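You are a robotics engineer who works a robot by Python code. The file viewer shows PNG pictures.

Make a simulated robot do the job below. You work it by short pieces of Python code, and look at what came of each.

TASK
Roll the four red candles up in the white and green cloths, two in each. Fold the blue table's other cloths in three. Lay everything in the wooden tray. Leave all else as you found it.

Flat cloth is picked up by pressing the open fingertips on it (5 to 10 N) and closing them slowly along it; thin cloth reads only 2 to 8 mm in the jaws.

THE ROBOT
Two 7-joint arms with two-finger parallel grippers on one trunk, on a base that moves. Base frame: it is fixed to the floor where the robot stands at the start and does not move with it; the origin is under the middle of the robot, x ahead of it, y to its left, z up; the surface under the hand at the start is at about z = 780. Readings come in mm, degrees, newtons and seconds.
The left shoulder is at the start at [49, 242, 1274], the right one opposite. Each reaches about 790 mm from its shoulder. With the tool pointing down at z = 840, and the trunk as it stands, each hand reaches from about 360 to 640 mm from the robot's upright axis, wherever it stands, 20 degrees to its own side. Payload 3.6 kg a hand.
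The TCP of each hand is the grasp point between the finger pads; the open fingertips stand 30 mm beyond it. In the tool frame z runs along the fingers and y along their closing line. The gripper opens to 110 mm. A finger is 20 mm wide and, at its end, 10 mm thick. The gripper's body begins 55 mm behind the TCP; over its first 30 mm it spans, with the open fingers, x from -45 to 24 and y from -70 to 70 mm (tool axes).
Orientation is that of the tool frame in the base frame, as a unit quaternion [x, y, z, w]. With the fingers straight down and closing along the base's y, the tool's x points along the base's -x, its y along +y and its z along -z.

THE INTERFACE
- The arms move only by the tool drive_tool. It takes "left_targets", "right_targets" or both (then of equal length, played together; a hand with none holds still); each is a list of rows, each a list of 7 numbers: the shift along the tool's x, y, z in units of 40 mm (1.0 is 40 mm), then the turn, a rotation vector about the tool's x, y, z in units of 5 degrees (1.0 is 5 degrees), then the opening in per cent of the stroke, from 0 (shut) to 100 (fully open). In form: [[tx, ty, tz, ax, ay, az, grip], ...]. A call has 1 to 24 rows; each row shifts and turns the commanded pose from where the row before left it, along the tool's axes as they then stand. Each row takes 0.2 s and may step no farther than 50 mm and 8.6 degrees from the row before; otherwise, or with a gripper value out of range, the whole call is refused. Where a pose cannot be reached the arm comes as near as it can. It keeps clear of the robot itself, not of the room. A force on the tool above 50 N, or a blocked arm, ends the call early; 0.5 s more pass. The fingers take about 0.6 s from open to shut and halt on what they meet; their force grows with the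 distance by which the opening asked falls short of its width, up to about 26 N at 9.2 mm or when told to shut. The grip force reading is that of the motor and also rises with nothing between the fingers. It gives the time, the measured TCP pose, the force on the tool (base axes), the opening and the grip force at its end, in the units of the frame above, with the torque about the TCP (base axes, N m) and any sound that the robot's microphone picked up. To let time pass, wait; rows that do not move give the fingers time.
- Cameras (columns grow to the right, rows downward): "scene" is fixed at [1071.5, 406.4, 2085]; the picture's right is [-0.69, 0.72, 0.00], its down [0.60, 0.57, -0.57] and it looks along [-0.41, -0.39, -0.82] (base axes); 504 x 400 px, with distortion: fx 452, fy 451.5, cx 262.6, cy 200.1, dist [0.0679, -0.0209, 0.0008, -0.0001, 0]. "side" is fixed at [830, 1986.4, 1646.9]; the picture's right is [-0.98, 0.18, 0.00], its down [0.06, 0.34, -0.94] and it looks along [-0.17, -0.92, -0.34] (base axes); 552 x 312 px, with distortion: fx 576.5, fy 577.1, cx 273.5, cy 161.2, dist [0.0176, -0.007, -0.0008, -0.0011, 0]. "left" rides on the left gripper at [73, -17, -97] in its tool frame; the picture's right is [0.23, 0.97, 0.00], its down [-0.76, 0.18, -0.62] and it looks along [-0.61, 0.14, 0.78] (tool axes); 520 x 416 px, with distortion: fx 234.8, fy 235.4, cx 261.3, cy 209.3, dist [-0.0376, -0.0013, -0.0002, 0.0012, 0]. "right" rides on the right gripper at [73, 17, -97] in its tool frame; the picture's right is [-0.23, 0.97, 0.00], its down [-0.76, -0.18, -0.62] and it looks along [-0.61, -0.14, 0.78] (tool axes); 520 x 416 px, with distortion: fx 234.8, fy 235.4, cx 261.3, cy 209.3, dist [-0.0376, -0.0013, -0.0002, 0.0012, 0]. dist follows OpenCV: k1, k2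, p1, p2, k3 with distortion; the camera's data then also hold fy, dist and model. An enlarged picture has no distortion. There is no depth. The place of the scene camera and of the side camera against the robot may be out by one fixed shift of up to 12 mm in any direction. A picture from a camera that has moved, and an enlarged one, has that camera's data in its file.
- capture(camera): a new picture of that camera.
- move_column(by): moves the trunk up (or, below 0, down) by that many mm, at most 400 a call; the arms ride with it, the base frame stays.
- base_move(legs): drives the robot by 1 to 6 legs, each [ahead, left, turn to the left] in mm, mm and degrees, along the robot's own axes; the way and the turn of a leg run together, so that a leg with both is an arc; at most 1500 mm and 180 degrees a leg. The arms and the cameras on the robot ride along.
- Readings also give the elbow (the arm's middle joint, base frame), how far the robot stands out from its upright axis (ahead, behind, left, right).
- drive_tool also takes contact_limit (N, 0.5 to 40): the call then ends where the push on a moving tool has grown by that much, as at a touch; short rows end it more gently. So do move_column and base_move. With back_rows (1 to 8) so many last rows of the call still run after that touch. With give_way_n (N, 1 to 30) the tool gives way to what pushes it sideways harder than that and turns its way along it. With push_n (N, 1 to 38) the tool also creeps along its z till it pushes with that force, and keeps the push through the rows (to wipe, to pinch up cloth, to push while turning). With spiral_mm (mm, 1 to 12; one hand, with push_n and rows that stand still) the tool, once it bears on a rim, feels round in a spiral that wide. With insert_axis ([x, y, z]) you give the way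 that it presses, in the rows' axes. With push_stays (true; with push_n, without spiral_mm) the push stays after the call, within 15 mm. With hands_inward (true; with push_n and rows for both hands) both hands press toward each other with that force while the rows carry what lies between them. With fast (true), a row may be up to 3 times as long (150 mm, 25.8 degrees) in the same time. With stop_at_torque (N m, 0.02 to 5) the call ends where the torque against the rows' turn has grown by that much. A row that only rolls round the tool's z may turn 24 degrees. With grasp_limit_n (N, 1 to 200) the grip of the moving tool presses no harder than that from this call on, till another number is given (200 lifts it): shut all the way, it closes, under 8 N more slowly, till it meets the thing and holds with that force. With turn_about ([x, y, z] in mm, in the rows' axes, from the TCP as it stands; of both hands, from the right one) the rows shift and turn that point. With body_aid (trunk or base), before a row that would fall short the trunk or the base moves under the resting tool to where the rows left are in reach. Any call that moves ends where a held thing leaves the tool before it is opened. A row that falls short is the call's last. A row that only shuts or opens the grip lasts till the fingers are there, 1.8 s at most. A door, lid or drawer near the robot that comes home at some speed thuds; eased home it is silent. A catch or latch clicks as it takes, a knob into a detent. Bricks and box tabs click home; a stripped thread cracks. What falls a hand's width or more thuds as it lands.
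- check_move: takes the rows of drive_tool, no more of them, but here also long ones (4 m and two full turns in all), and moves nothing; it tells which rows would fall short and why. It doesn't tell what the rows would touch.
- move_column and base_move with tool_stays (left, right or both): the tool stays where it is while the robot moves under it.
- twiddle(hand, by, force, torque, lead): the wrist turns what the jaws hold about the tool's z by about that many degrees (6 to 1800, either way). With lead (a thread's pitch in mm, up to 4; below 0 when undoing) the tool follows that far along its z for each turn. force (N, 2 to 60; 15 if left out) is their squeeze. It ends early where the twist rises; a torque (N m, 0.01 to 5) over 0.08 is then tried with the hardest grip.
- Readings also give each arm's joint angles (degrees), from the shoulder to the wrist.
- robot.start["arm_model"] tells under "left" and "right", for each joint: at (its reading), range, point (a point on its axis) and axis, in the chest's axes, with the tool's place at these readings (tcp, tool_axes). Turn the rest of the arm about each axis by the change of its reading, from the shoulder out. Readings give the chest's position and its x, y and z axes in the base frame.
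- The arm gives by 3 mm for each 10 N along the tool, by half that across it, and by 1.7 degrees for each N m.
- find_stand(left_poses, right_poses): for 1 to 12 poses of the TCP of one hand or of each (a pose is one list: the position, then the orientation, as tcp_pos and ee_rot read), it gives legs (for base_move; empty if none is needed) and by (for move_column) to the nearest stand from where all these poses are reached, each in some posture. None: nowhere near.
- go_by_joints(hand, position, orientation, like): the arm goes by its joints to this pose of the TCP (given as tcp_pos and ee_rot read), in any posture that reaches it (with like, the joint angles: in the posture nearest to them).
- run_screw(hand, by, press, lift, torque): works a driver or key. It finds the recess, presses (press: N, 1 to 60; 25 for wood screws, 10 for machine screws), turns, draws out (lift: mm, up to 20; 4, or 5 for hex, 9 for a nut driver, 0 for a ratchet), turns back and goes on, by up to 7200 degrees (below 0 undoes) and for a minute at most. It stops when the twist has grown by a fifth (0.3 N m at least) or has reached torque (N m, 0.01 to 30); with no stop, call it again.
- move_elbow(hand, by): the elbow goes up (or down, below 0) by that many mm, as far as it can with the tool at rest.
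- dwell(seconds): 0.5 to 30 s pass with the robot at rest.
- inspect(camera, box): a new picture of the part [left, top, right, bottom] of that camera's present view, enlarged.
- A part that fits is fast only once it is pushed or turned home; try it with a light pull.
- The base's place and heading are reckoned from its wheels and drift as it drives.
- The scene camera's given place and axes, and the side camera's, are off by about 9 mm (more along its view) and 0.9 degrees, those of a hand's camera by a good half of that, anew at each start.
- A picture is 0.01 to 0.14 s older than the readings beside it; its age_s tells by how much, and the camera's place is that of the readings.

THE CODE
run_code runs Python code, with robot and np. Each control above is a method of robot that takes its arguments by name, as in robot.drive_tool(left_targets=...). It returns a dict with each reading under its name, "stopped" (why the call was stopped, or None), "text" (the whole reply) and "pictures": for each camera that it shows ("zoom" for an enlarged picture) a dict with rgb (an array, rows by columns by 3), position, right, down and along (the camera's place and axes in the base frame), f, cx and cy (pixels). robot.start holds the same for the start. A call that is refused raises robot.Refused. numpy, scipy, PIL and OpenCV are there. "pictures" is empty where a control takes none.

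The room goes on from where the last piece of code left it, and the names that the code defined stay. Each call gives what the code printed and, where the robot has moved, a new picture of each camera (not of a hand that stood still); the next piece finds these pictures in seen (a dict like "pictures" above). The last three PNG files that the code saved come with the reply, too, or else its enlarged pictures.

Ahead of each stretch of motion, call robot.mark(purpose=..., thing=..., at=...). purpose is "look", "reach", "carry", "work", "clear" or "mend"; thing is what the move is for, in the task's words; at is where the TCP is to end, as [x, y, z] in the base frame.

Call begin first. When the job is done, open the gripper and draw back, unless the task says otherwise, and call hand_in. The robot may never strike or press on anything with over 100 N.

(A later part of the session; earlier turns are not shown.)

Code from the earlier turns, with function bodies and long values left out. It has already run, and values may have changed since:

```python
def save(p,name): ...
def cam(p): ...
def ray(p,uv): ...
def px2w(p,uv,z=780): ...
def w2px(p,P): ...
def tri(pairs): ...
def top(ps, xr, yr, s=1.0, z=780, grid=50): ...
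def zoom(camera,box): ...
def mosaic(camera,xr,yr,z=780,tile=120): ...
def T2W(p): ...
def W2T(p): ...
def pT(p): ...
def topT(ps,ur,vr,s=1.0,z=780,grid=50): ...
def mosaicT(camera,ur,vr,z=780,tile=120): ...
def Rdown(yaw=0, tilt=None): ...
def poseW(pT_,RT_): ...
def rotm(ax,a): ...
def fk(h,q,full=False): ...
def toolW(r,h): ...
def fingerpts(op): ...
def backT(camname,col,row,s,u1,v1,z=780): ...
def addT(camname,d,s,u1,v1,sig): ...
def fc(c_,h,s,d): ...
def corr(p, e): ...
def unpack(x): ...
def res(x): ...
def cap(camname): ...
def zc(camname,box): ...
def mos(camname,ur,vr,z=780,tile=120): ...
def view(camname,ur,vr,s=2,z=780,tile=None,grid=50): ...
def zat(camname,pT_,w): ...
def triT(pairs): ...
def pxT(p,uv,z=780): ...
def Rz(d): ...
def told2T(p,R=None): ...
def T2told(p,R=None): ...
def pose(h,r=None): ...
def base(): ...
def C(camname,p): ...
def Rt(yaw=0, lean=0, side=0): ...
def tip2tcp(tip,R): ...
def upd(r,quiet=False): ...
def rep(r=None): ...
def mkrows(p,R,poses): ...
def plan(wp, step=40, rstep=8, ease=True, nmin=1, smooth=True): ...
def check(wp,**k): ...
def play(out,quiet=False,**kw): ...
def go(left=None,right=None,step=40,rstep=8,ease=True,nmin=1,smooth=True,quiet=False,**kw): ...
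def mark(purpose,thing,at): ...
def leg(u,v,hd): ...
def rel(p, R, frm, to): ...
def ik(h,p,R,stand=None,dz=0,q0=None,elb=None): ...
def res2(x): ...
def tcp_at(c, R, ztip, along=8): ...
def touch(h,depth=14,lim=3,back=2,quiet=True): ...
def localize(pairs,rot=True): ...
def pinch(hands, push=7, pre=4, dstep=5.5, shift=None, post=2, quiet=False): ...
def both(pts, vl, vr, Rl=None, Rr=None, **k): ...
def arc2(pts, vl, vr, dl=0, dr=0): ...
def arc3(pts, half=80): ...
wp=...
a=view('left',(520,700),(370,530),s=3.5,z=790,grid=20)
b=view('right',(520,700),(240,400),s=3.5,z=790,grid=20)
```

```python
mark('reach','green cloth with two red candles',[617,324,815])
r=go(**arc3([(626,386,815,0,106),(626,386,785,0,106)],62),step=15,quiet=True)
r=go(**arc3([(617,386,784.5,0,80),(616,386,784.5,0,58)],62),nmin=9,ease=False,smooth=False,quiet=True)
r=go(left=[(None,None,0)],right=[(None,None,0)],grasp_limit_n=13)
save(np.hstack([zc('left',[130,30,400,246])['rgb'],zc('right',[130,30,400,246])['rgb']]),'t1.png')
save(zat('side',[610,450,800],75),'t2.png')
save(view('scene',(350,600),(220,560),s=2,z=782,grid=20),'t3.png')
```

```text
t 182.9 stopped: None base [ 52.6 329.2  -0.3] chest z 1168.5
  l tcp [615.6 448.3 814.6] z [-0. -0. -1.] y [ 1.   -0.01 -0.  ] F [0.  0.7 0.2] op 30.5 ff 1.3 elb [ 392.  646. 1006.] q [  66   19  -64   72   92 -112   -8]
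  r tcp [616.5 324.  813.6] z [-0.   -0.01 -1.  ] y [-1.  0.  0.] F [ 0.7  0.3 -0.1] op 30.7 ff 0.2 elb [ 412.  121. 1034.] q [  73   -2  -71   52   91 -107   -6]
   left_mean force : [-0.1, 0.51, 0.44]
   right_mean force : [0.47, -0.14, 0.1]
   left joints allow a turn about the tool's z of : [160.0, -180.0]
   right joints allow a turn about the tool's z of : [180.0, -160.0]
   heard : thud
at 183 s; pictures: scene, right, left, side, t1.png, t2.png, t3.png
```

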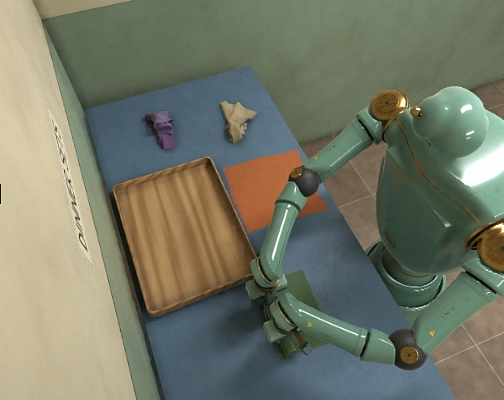

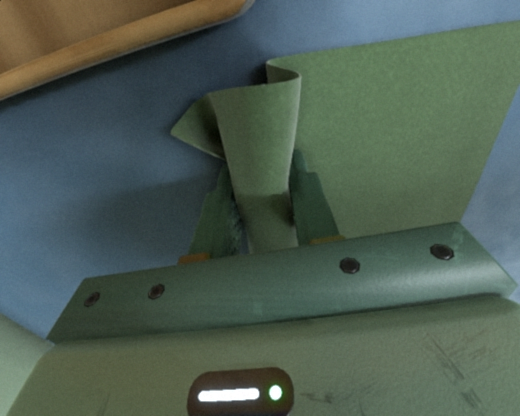

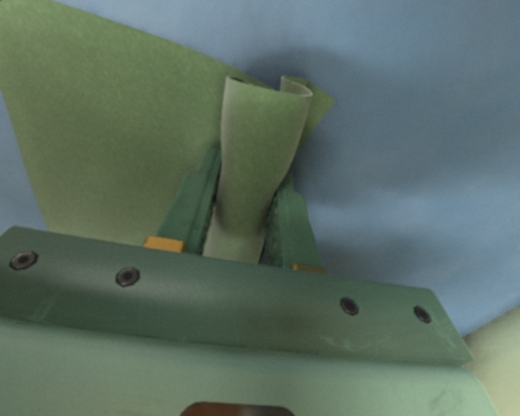

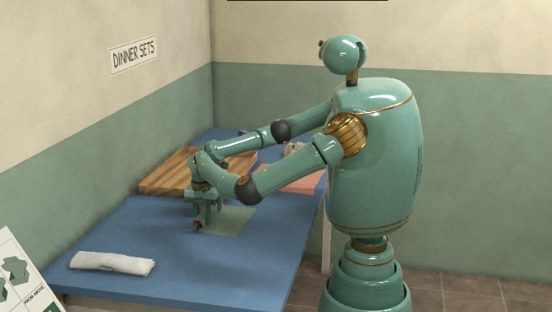

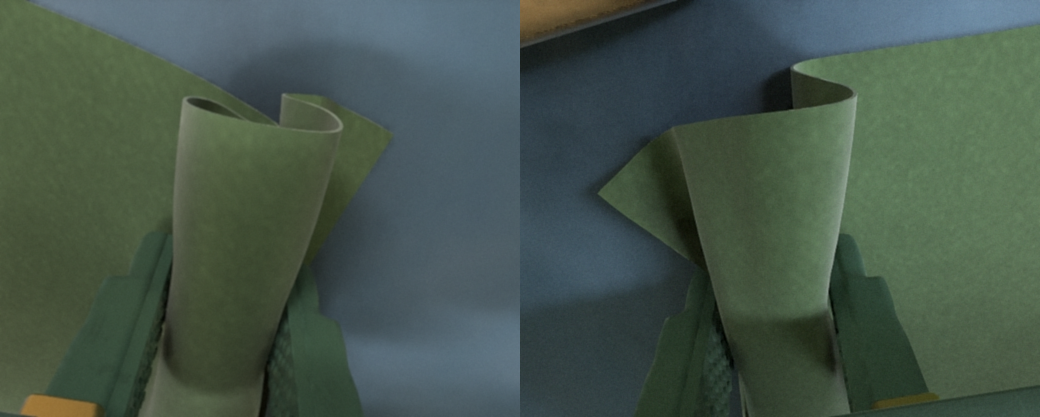

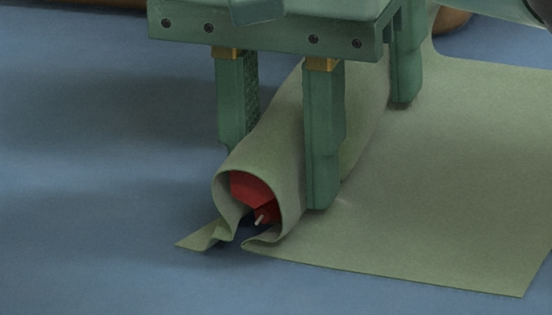

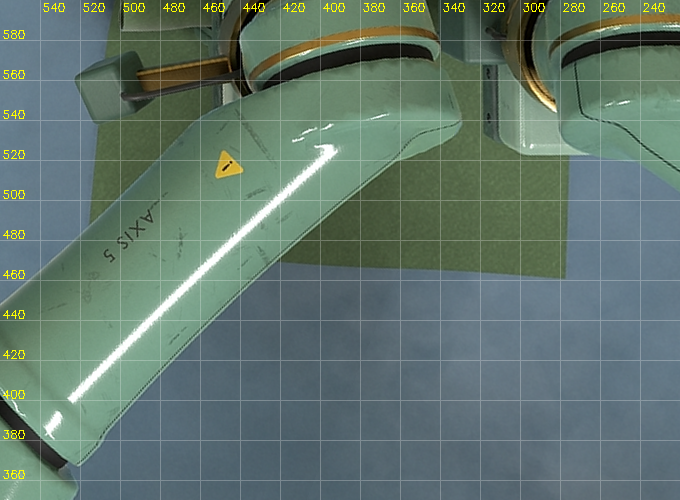

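```python
r=upd(robot.dwell(seconds=0.5))
save(zat('side',[615,490,800],48),'t1.png')
save(np.hstack([zc('left',[180,40,360,184])['rgb'],zc('right',[160,40,340,184])['rgb']]),'t2.png')
save(zat('scene',[615,385,800],100),'t3.png')
```

```text
t 183.9 stopped: None base [ 52.6 329.2  -0.3] chest z 1168.5
  l tcp [615.8 448.1 815.2] z [-0. -0. -1.] y [ 1.   -0.01 -0.  ] F [-1.2  0.   1.5] op 27.1 ff 12.4 elb [ 393.  646. 1007.] q [  66   19  -64   72   92 -112   -8]
  r tcp [616.8 324.5 814. ] z [-0.   -0.01 -1.  ] y [-1.  0.  0.] F [1.1 0.6 0. ] op 27.3 ff 12.5 elb [ 413.  123. 1034.] q [  73   -2  -71   52   91 -107   -6]
   left_mean force : [-0.84, 0.39, 1.5]
   right_mean force : [1.14, -0.03, -0.03]
at 184 s; pictures: scene, side, t1.png, t2.png, t3.png
```

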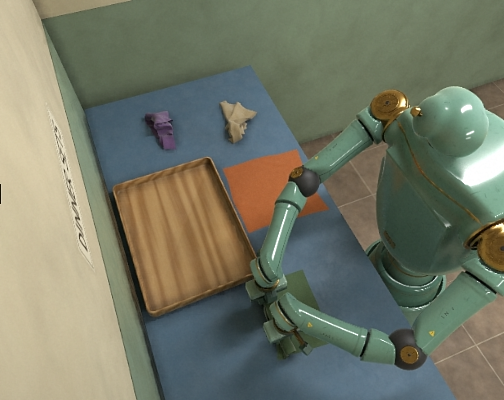

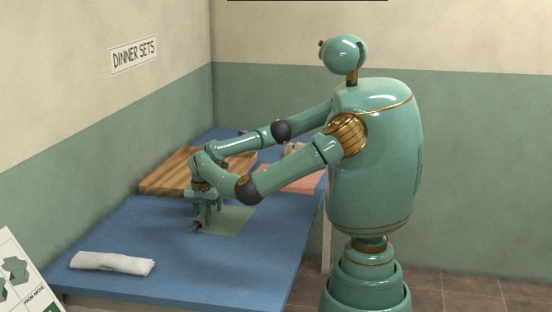

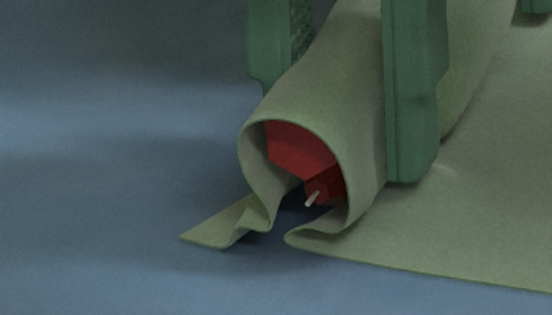

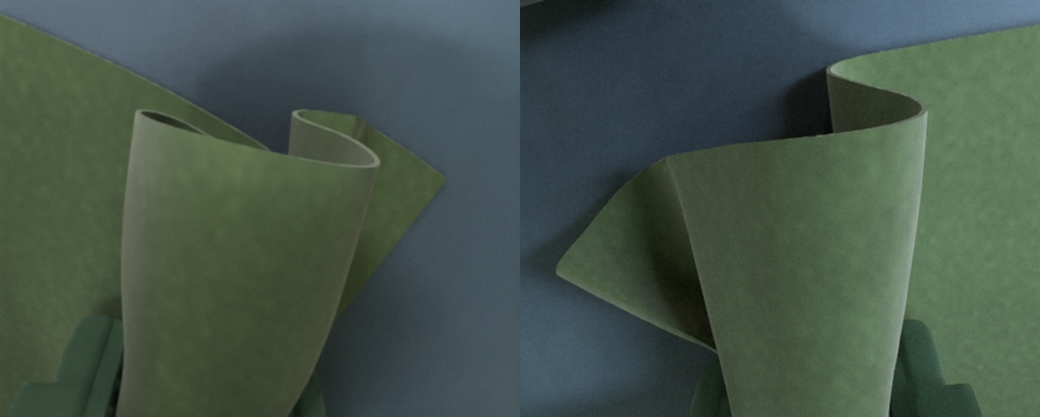

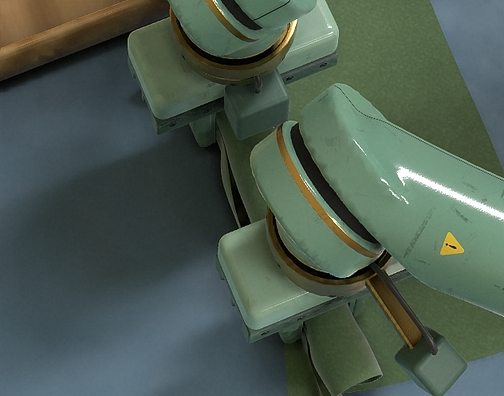

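```python
mark('work','green cloth with two red candles',[616,324,835])
r=go(**arc3([(616.3,386.2,803,0)],61.9),step=8,ease=False,quiet=True)
r=upd(robot.dwell(seconds=0.5))
save(zat('side',[615,490,810],60),'t1.png')
```

```text
t 185.3 stopped: None base [ 52.6 329.2  -0.3] chest z 1168.5
  l tcp [616.4 447.9 831.7] z [ 0.  0. -1.] y [ 1. -0.  0.] F [-1.4  0.  -0.3] op 27.1 ff 12.7 elb [ 396.  649. 1014.] q [  67   20  -64   74   95 -114   -5]
  r tcp [616.6 324.2 832. ] z [ 0. -0. -1.] y [-1. -0. -0.] F [ 2.   0.3 -1.5] op 27.4 ff 12.0 elb [ 415.  115. 1040.] q [  74    0  -71   56   94 -110   -4]
   left_mean force : [-1.33, 0.43, -0.29]
   right_mean force : [2.02, -0.36, -1.53]
at 185 s; pictures: scene, right, left, side, t1.png
```

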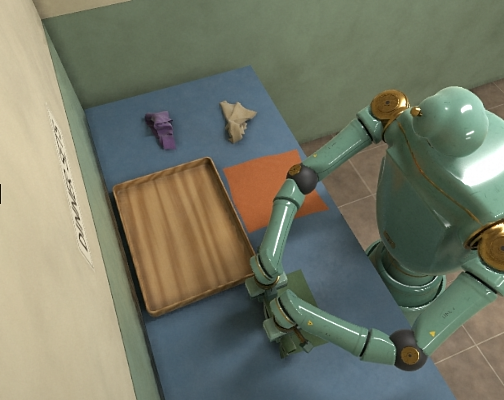

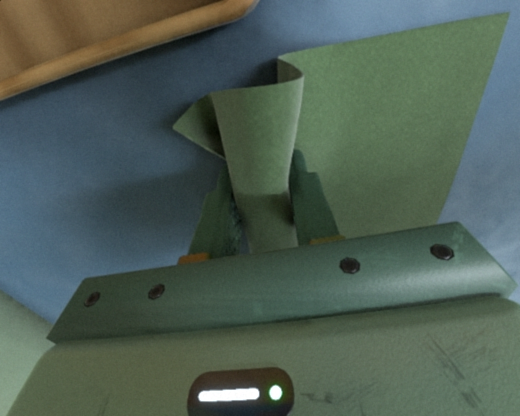

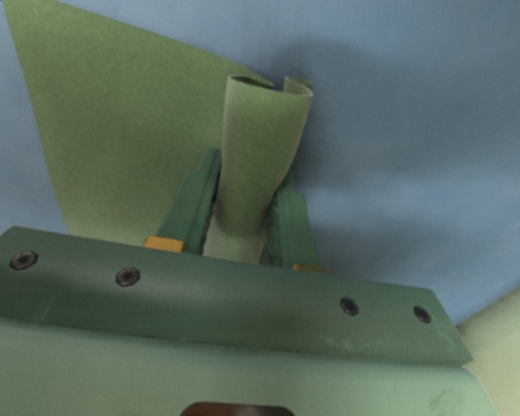

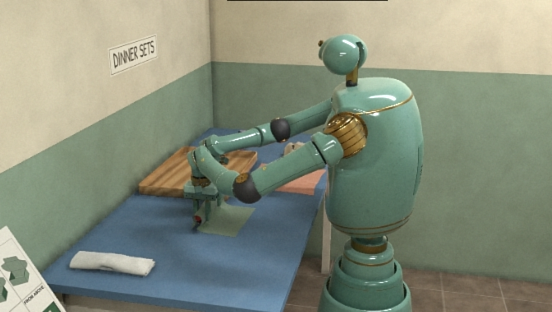

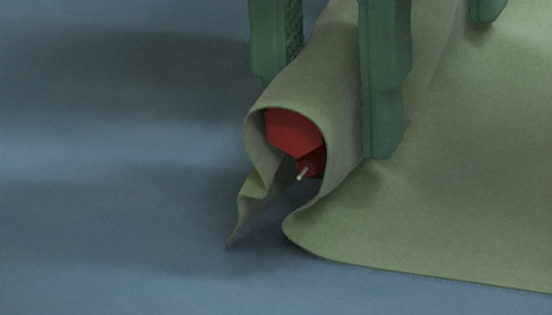

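```python
wp=arc3([(632,386,855,14),(668,386,935,34),(672,386,965,44),(625,386,932,50),(545,386,852,50),(497,386,816,50),(488,386,808,50)],61.9)
c=check(wp,step=22,rstep=6)
if 'every row' in c['text']:
    mark('work','green cloth with two red candles',wp['right'][-1][0])
    r=go(**wp,step=22,rstep=6)
    save(np.hstack([zc('left',[110,20,400,252])['rgb'],zc('right',[110,20,400,252])['rgb']]),'t1.png')
    save(zat('side',[520,470,800],90),'t2.png')
```

```text
20 rows: every row is in reach
t 189.7 stopped: None base [ 52.6 329.2  -0.3] chest z 1167.8
  l tcp [465.1 447.6 828.6] z [ 0.77 -0.   -0.64] y [0.64 0.01 0.77] F [1.8 3.3 2.4] op 23.9 ff 12.7 elb [274. 742. 943.] q [  41   39  -81  130   22 -109   29]
  r tcp [463.  323.6 828.9] z [ 0.76 -0.   -0.65] y [-0.65 -0.01 -0.76] F [-1.4 -3.  -3.6] op 23.6 ff 12.4 elb [356.  36. 954.] q [  57   14  -96  116   42 -127   49]
   left joints allow a turn about the tool's z of : [260.0, -210.0]
   right joints allow a turn about the tool's z of : [190.0, -270.0]
at 190 s; pictures: scene, right, left, side, t1.png, t2.png
```

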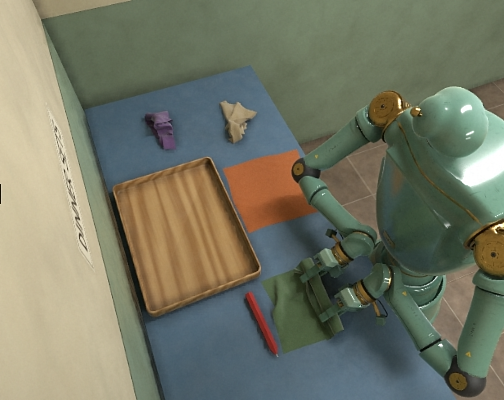

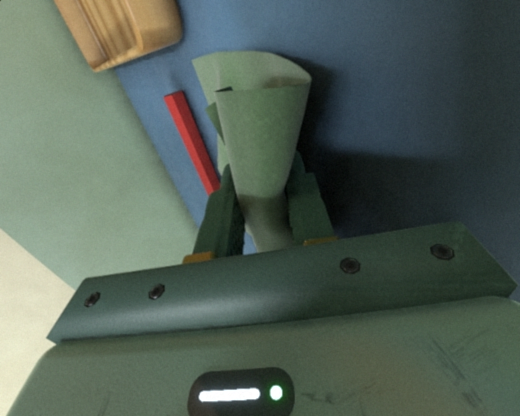

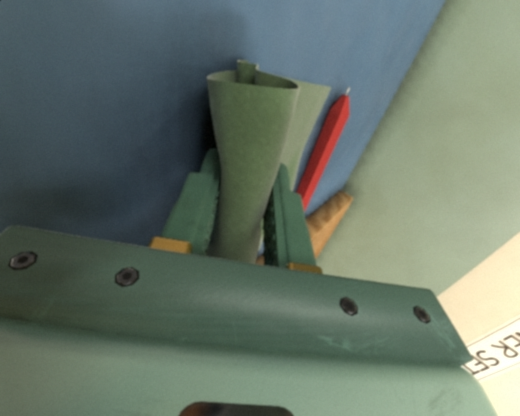

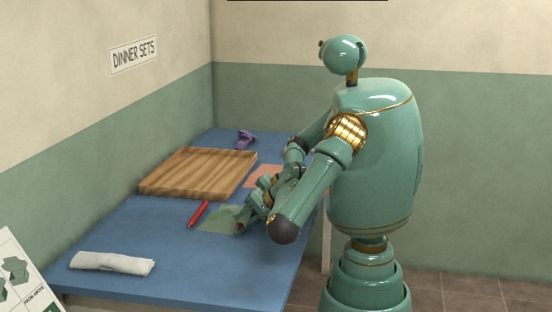

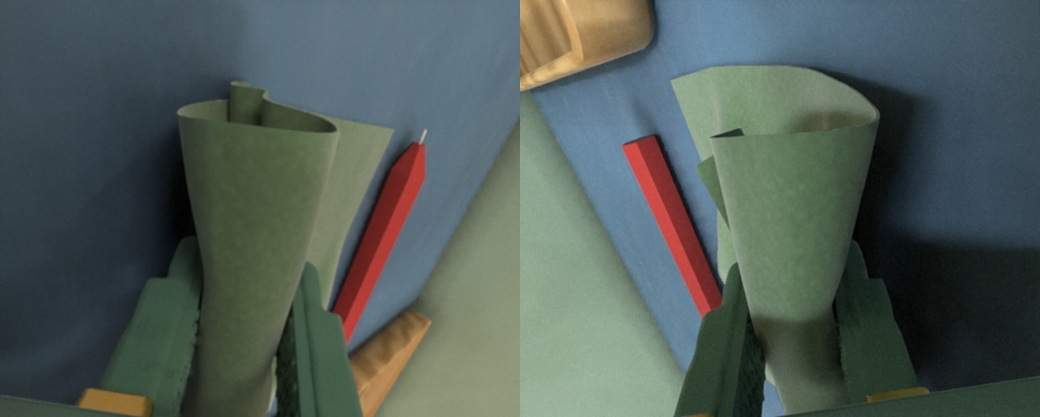

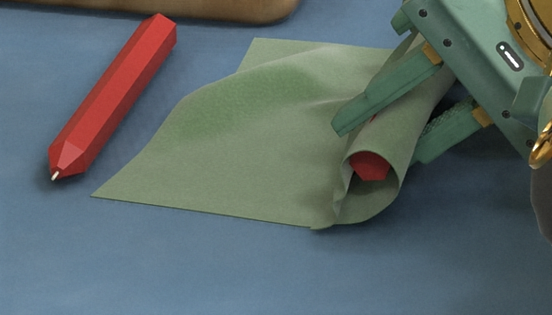

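```python
mark('mend','green cloth with two red candles',[472,324,816])
r=go(**arc3([(480,386,800,25),(472,386,786,0)],61.9),step=15,rstep=7,quiet=True)
r=go(**arc3([(472,386,786,0,44)],61.9),nmin=5,ease=False,quiet=True,grasp_limit_n=200)
r=go(**arc3([(472,386,835,0,44),(540,386,845,0,30),(600,386,805,0,30)],76),step=25)
a=view('left',(420,700),(360,560),s=2.8,z=781,grid=20);b=view('right',(420,700),(220,420),s=2.8,z=781,grid=20)
save(np.hstack([a,b]),'t1.png')
save(zat('side',[540,450,790],90),'t2.png')
```

```text
t 195.8 stopped: None base [ 52.6 329.2  -0.3] chest z 1168.6
  l tcp [599.9 462.3 835.6] z [ 0.    0.01 -1.  ] y [ 1. -0.  0.] F [0.2 0.4 0.1] op 29.3 ff 0.1 elb [380. 662. 997.] q [  62   22  -58   81   95 -122   -2]
  r tcp [599.6 310.  835.2] z [-0.   -0.01 -1.  ] y [-1.  0.  0.] F [0.3 0.3 0.1] op 29.7 ff 0.0 elb [ 409.   93. 1023.] q [  70    3  -67   65   94 -116    2]
   left joints allow a turn about the tool's z of : [170.0, -170.0]
   right joints allow a turn about the tool's z of : [170.0, -170.0]
at 196 s; pictures: scene, right, left, side, t1.png, t2.png
```

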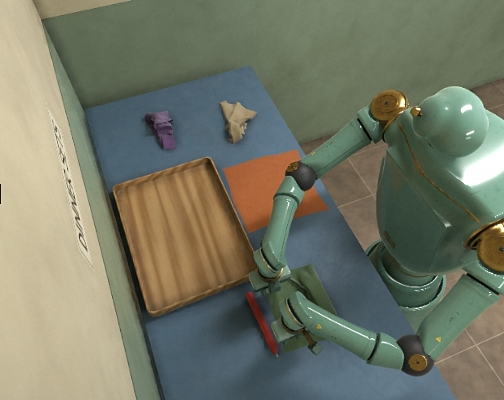

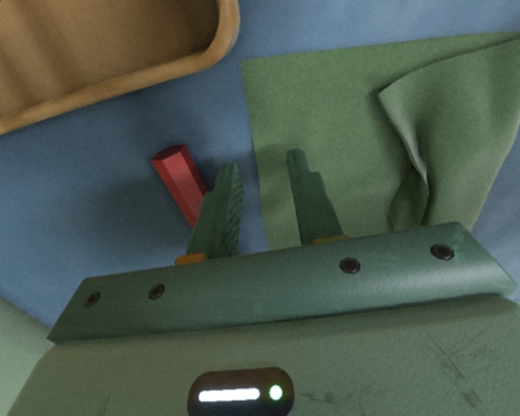

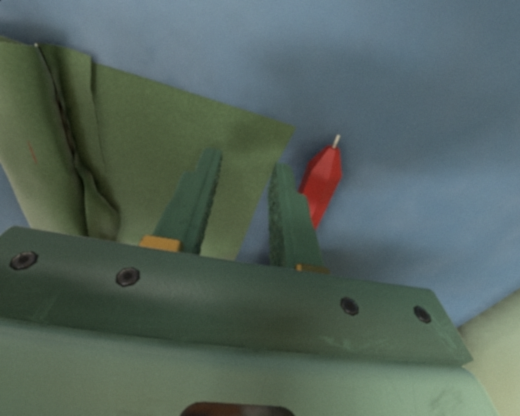

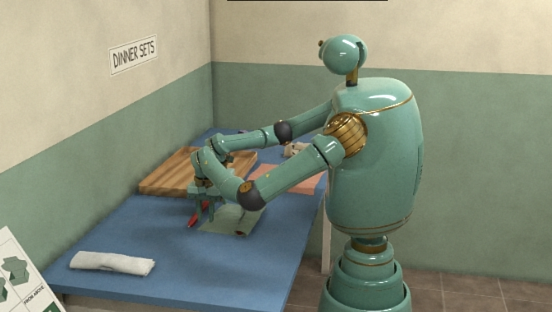

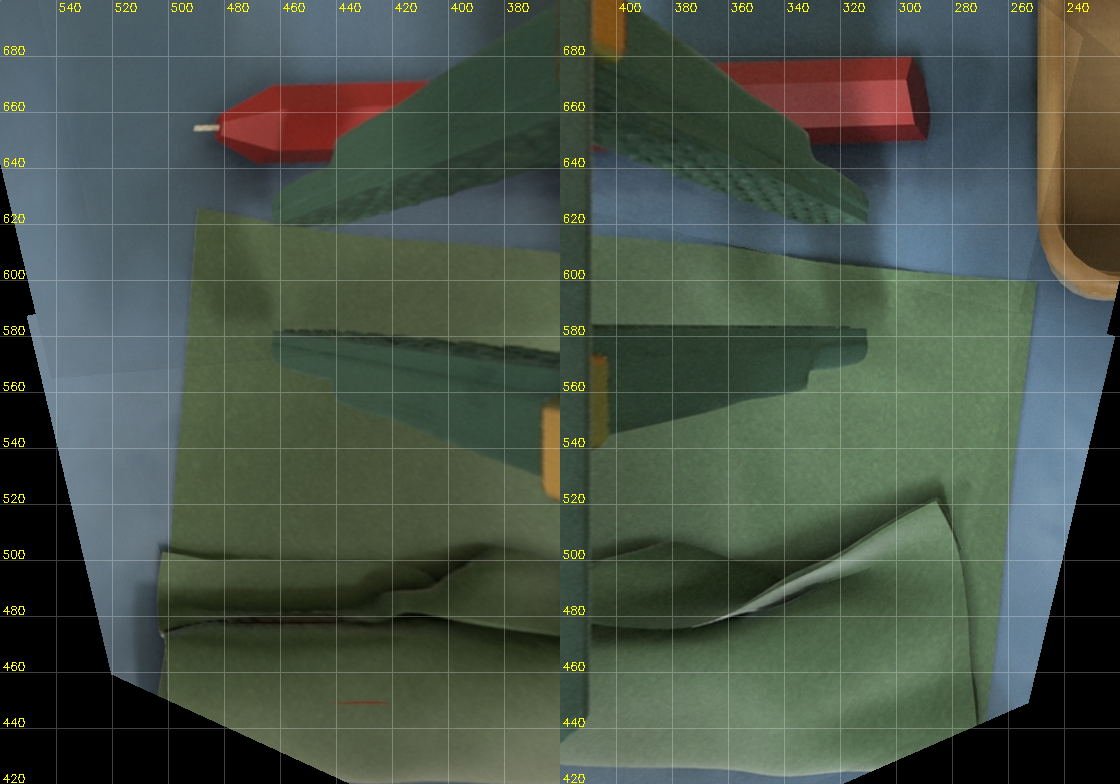

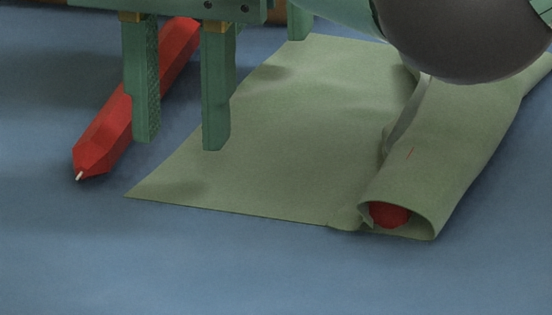

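```python
mark('mend','green cloth',[580,292,811])
r=go(left=[([596,452,828],Rt(-95)),([596,451,816],)],right=[([580,293,828],Rt(85)),([580,292,816],)],quiet=True,step=12)
r=pinch(['left','right'],pre=5,dstep=4.8,shift={'left':-6,'right':6})
if r['left_finger_force']>8 and r['right_finger_force']>8:
    wp=arc3([(565,374,825,0),(520,378,872,0),(470,382,900,5),(425,384,940,12),(392,385,972,18)],79.5)
    c=check(wp,step=14)
    mark('mend','green cloth',wp['right'][-1][0])
    r=go(**wp,step=14)
    save(zat('side',[420,450,830],120),'t2.png')
    save(np.hstack([zc('left',[110,20,400,252])['rgb'],zc('right',[110,20,400,252])['rgb']]),'t1.png')
```

```text
t 206.0 stopped: None base [ 52.6 329.2  -0.3] chest z 1168.8
  l tcp [590.5 450.5 810.3] z [ 0. -0. -1.] y [ 1.   -0.09  0.  ] F [ 1.2 -0.5  7.2] op 1.8 ff 25.7 elb [374. 655. 983.] q [  59   20  -58   80   90 -118   -8]
  r tcp [574.2 293.5 810.8] z [ 0. -0. -1.] y [-1.    0.09 -0.01] F [0.7 0.6 6.3] op 1.6 ff 25.8 elb [ 395.   65. 1002.] q [  66    9  -68   74   92 -115   10]
   left_mean force : [0.98, -0.96, 6.58]
   right_mean force : [1.24, -0.01, 7.85]
   left joints allow a turn about the tool's z of : [160.0, -180.0]
   right joints allow a turn about the tool's z of : [160.0, -180.0]
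22 rows: left hand would fall short: row 20, 21, 22 (row 20: joint 4 at its end (1 is at the shoulder); short by 10.0 mm and 1.0 degrees; the last pose is in reach with the trunk moved by 100.0 mm; with body_aid the robot looks for a place from which the rows are in reach)
t 210.5 stopped: None base [ 52.6 329.2  -0.3] chest z 1168.6
  l tcp [405.8 463.7 977. ] z [ 0.24 -0.   -0.97] y [0.97 0.   0.24] F [0.1 0.4 0.1] op 1.8 ff 26.3 elb [ 377.  753. 1092.] q [  81   41  -74  144  119 -133   56]
  r tcp [398.4 303.6 983.1] z [ 0.27  0.   -0.96] y [-0.96  0.   -0.27] F [ 0.2 -0.2 -0.5] op 1.6 ff 25.7 elb [ 437.   30. 1140.] q [  94   16  -85  130  119 -128   68]
   left hand out of reach, approached as far as the arm can : row 20 (row 20: joint 4 at its end (1 is at the shoulder); short by 10.0 mm and 1.0 degrees)
   left joints allow a turn about the tool's z of : [240.0, -120.0]
   right joints allow a turn about the tool's z of : [120.0, -260.0]
at 211 s; pictures: scene, right, left, side, t2.png, t1.png
```

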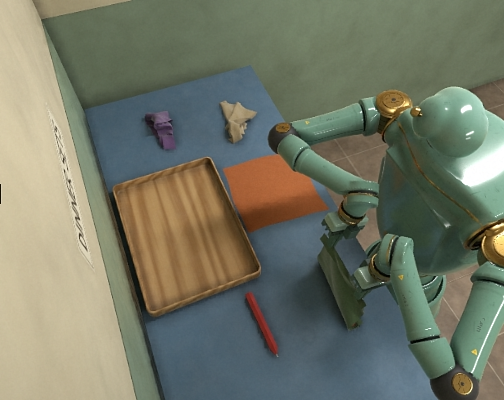

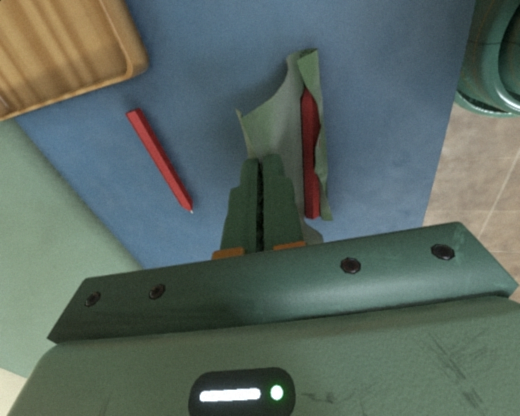

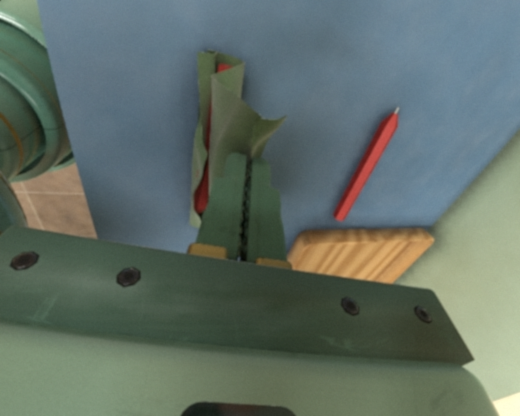

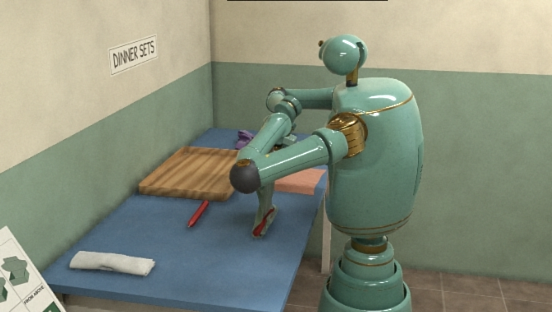

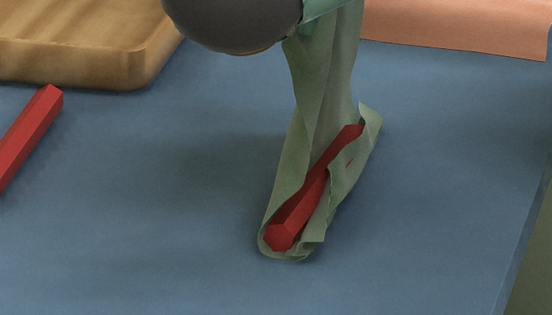

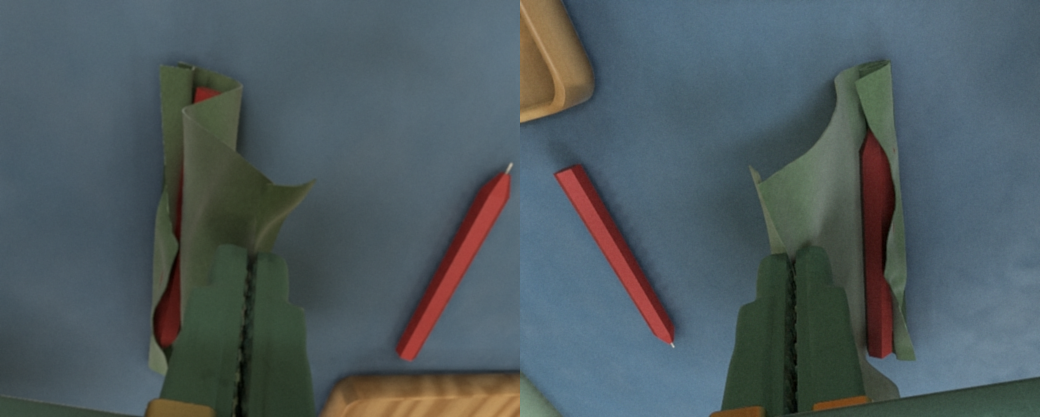

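```python
wp=arc3([(432,385,975,12),(440,385,996,10)],79.5)
c=check(wp,step=9)
if 'every row' in c['text']:
    mark('mend','green cloth',wp['right'][-1][0])
    r=go(**wp,step=9)
    save(zat('side',[400,450,810],90),'t2.png')
    save(np.hstack([zc('left',[150,40,350,200])['rgb'],zc('right',[190,40,390,200])['rgb']]),'t1.png')
```

```text
8 rows: every row is in reach
t 213.8 stopped: None base [ 52.6 329.2  -0.3] chest z 1167.6
  l tcp [ 434.7  464.2 1025.7] z [ 0.17  0.01 -0.98] y [0.98 0.   0.17] F [-0.1  0.3  0.1] op 1.8 ff 26.4 elb [ 389.  750. 1136.] q [  91   40  -71  135  133 -132   50]
  r tcp [ 434.   305.3 1025.8] z [ 0.17 -0.   -0.98] y [-0.98  0.   -0.17] F [ 0.1  0.1 -0.3] op 1.6 ff 26.1 elb [ 437.   23. 1163.] q [  98   17  -78  120  130 -128   57]
   left joints allow a turn about the tool's z of : [240.0, -170.0]
   right joints allow a turn about the tool's z of : [190.0, -250.0]
at 214 s; pictures: scene, right, left, side, t2.png, t1.png
```

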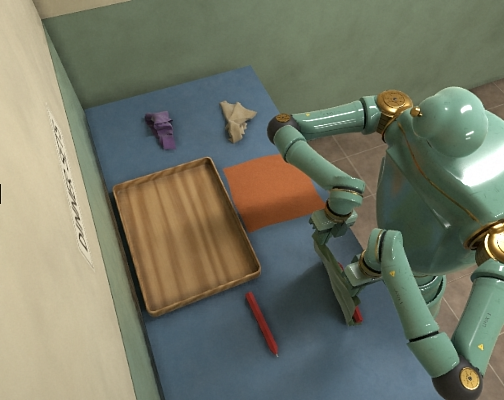

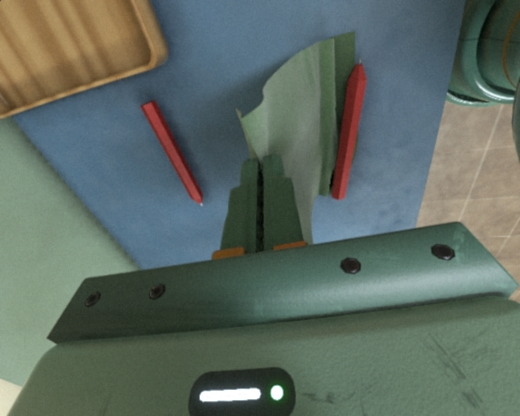

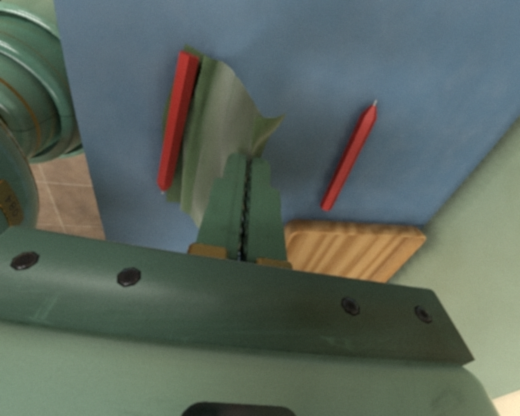

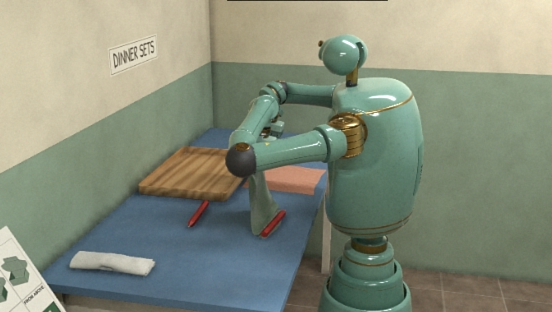

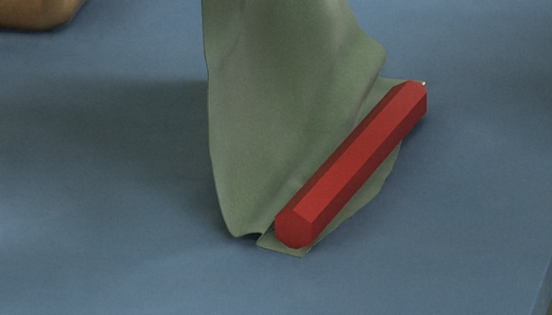

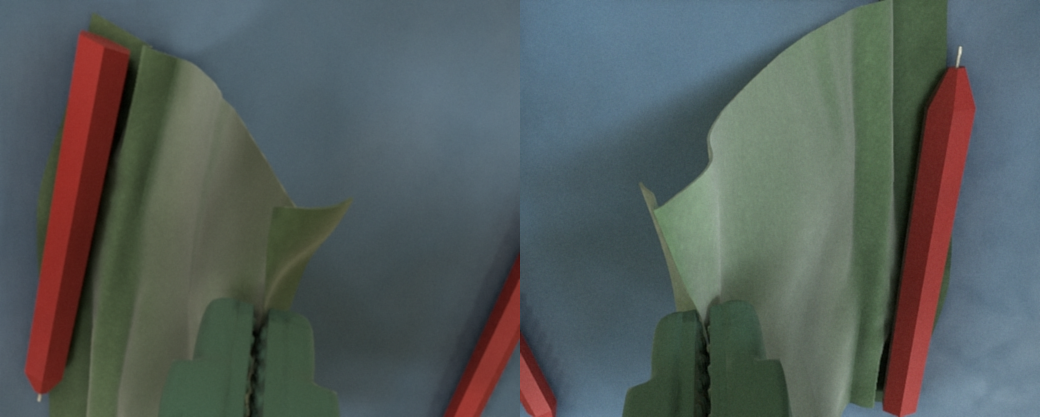

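```python
wp=arc3([(470,385,972,8),(530,385,905,4),(585,385,830,0),(606,385,795,0),(606,385,785,0)],79.5)
c=check(wp,step=25)
if 'every row' in c['text']:
    mark('mend','green cloth',wp['right'][-1][0])
    r=go(**wp,step=25,quiet=True)
    r=go(**arc3([(614,385,785,0,20)],79.5),nmin=3,ease=False,quiet=True)
    RL=Rt(-90);RR_=Rt(90)
    r=go(left=[([614,464,845],RL,24),([640,450,880],RL,44),([652,445,880],RL,44)],right=[([614,305,845],RR_,24),([500,305,885],RR_,44),([375,310,880],RR_,44)],step=32)
    save(view('scene',(300,720),(220,560),s=2,z=785,grid=20),'t3.png')
    a=view('left',(560,720),(280,520),s=2.8,z=793,grid=20);b=view('right',(300,460),(250,490),s=2.8,z=793,grid=20)
    save(np.hstack([a,b]),'t1.png')
    save(zat('side',[510,450,790],120),'t2.png')
```

```text
13 rows: every row is in reach
t 220.4 stopped: None base [ 52.6 329.2  -0.3] chest z 1168.4
  l tcp [652.8 444.8 880. ] z [-0. -0. -1.] y [ 1. -0. -0.] F [0.1 0.1 0. ] op 44.8 ff 0.0 elb [ 412.  615. 1029.] q [  70   13  -54   65   96 -126   -7]
  r tcp [374.8 309.9 879.5] z [ 0.01 -0.   -1.  ] y [-1.    0.   -0.01] F [ 0.4 -0.2 -0.1] op 44.7 ff 0.0 elb [ 402.   27. 1022.] q [  71   16  -83  122  112 -129   58]
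   left joints allow a turn about the tool's z of : [160.0, -180.0]
   right joints allow a turn about the tool's z of : [120.0, -240.0]
at 220 s; pictures: scene, right, left, side, t3.png, t1.png, t2.png
```

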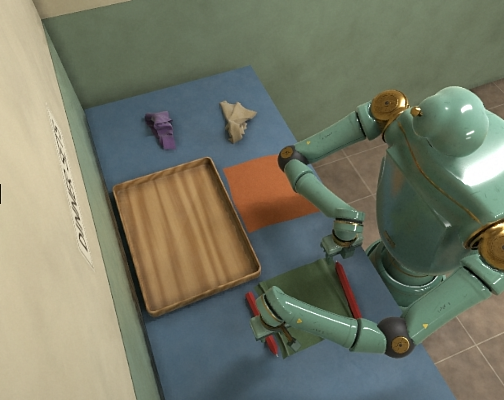

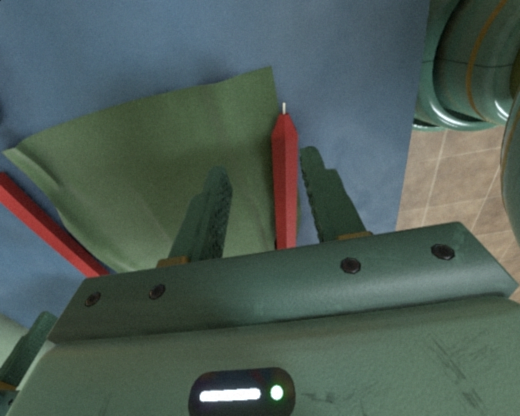

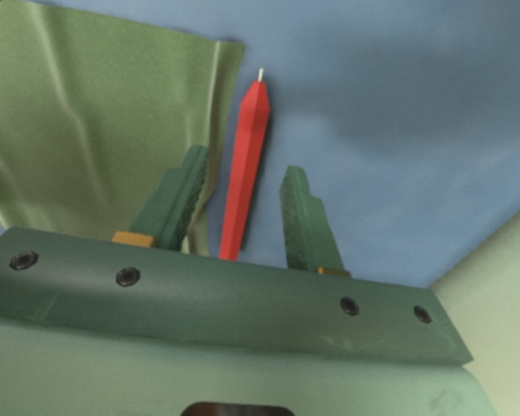

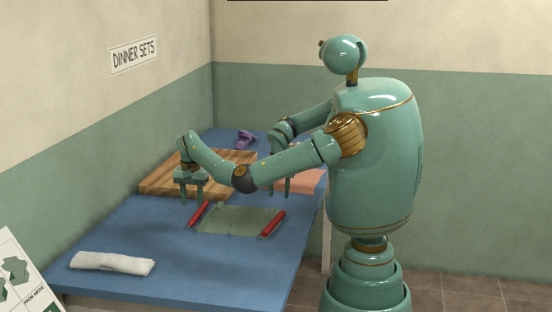

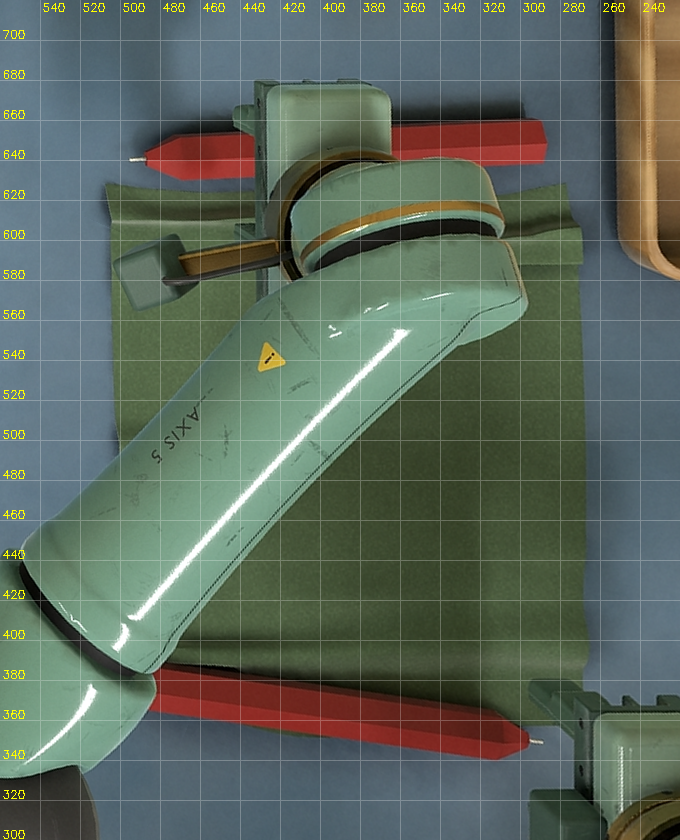

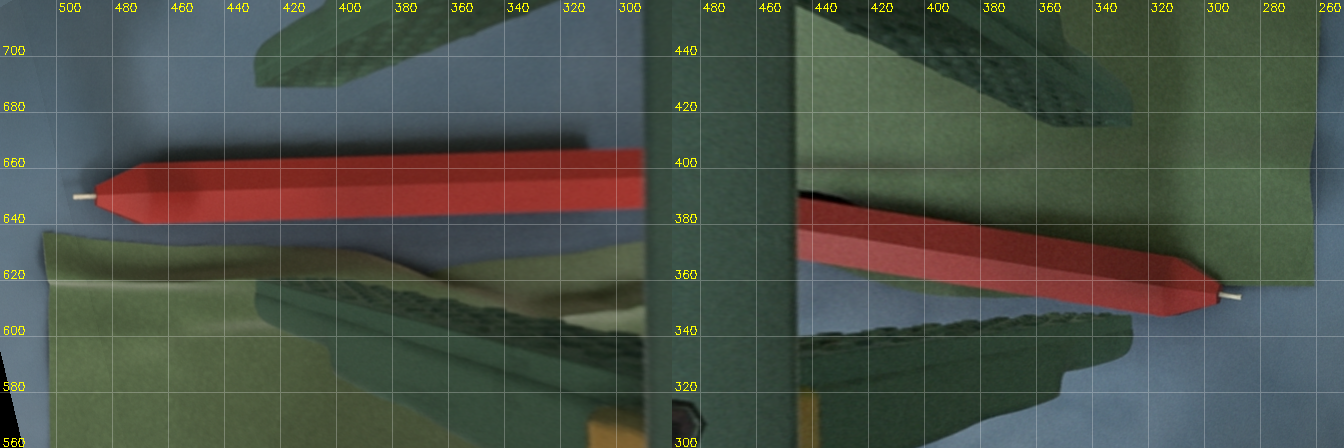

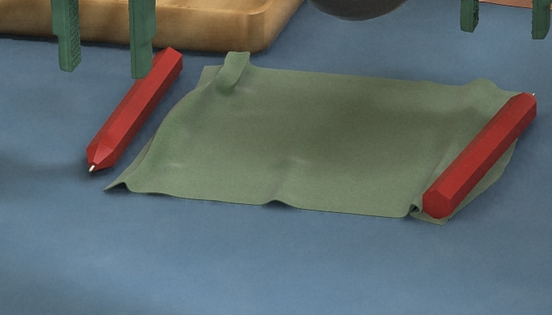

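```python
RL=Rt(-88.2);RR_=Rt(81.2)
pl=np.array([653.6,380,818.]);pr=np.array([371.5,399.6,818.])
wp={'left':[(pl+[0,8,45],RL,35),(pl,)],'right':[(pr+[0,-10,45],RR_,35),(pr,)]}
c=check(wp)
if 'every row' in c['text']:
    mark('mend','red candles',pr)
    r=go(**wp,step=22,quiet=True)
    r=go(left=[(None,None,0)],right=[(None,None,0)],grasp_limit_n=10)
    if 18<r['left_opening']<28 and 18<r['right_opening']<28:
        mark('mend','red candles',[455,389.5,822])
        r=go(left=[(pl+[0,0,25],),(pl+[0,10,45],Rt(-90)),(pl+[-5,30,55],)],right=[(pr+[0,0,25],),([440,391,848],Rt(90)),([455,389.5,825],)],step=20)
        save(zat('side',[510,450,790],120),'t2.png')
```

```text
5 rows: every row is in reach
t 223.4 stopped: None base [ 52.6 329.2  -0.3] chest z 1167.5
  l tcp [653.7 380.3 817.9] z [ 0.01  0.   -1.  ] y [1.   0.03 0.01] F [-0.   0.8  0.2] op 24.2 ff 10.0 elb [ 410.  550. 1018.] q [  69    1  -57   49   82 -110  -14]
  r tcp [371.9 400.2 818.1] z [-0. -0. -1.] y [-0.99  0.16  0.  ] F [ 0.2 -0.   0.5] op 24.3 ff 8.9 elb [381. 112. 979.] q [  63    0  -86  102   98 -124   59]
   left_mean force : [0.15, 0.37, 0.16]
   right_mean force : [0.58, -0.22, 0.24]
   left joints allow a turn about the tool's z of : [150.0, -190.0]
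   right joints allow a turn about the tool's z of : [110.0, -240.0]
t 225.6 stopped: None base [ 52.6 329.2  -0.3] chest z 1168.3
  l tcp [649.3 409.8 872.9] z [-0. -0. -1.] y [ 1. -0. -0.] F [-0.3  0.3 -0.4] op 24.2 ff 9.5 elb [ 414.  590. 1027.] q [  70    8  -54   62   93 -124   -6]
  r tcp [454.6 389.7 825.2] z [-0.  0. -1.] y [-1.  0.  0.] F [ 0.5  0.1 -0.8] op 24.3 ff 8.4 elb [388. 109. 989.] q [  64    1  -78   90   97 -123   34]
   left joints allow a turn about the tool's z of : [160.0, -180.0]
   right joints allow a turn about the tool's z of : [140.0, -200.0]
at 226 s; pictures: scene, right, left, side, t2.png
```

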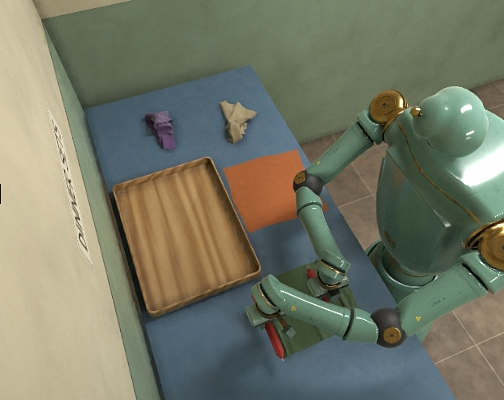

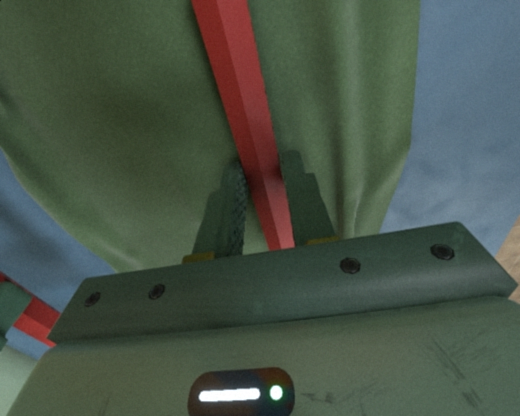

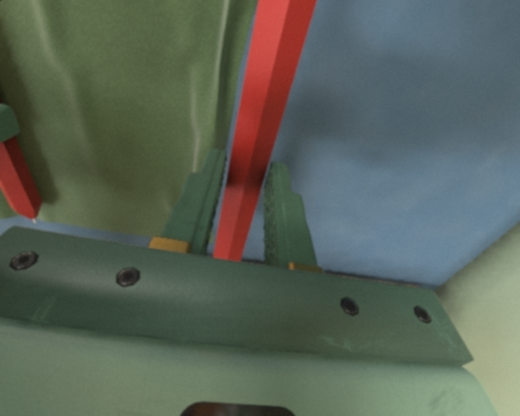

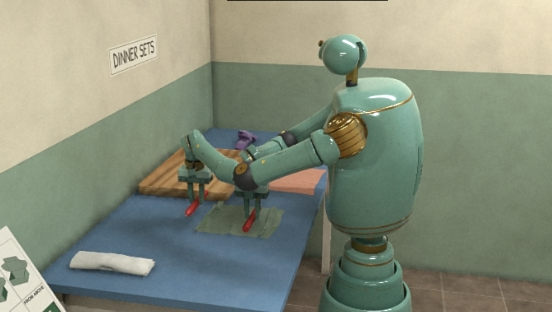

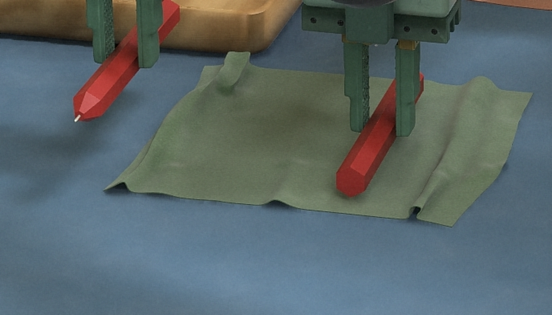

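```python
r=touch('right',12,lim=2.5,back=0)
p=pose('right')[0]
r=go(right=[(p,None,36)],nmin=2,quiet=True)
r=go(right=[(p+[0,-6,35],None,36),([410,290,872],None,32),([385,245,878],None,29)],quiet=True)
mark('mend','red candles',[493,375.5,820])
r=go(left=[([540,385,870],),([494,376,848],),([493,375.5,826],)],step=30)
save(view('left',(400,560),(260,520),s=3,z=795,grid=20),'t1.png')
```

```text
right touch: stopped in row 5 (right hand): the force on the tool changed by as much as was asked; the commanded pose now lies on the row's line, as far along as the tool got tip z [453.9 390.2 788.7] [0.6, 0.1, -0.7]
t 231.4 stopped: None base [ 52.6 329.2  -0.3] chest z 1168.9
  l tcp [492.9 375.8 825.4] z [-0. -0. -1.] y [ 1. -0. -0.] F [ 0.2  0.3 -0.6] op 24.2 ff 10.1 elb [363. 641. 965.] q [  56   18  -66  100   96 -128   24]
  r tcp [385.6 244.4 878.3] z [ 0.  0. -1.] y [-1.  0. -0.] F [ 0.7  0.1 -0.3] op 30.2 ff 0.0 elb [ 378.  -41. 1023.] q [  69   29  -80  128  111 -127   49]
   left joints allow a turn about the tool's z of : [200.0, -150.0]
at 231 s; pictures: scene, right, left, side, t1.png
```

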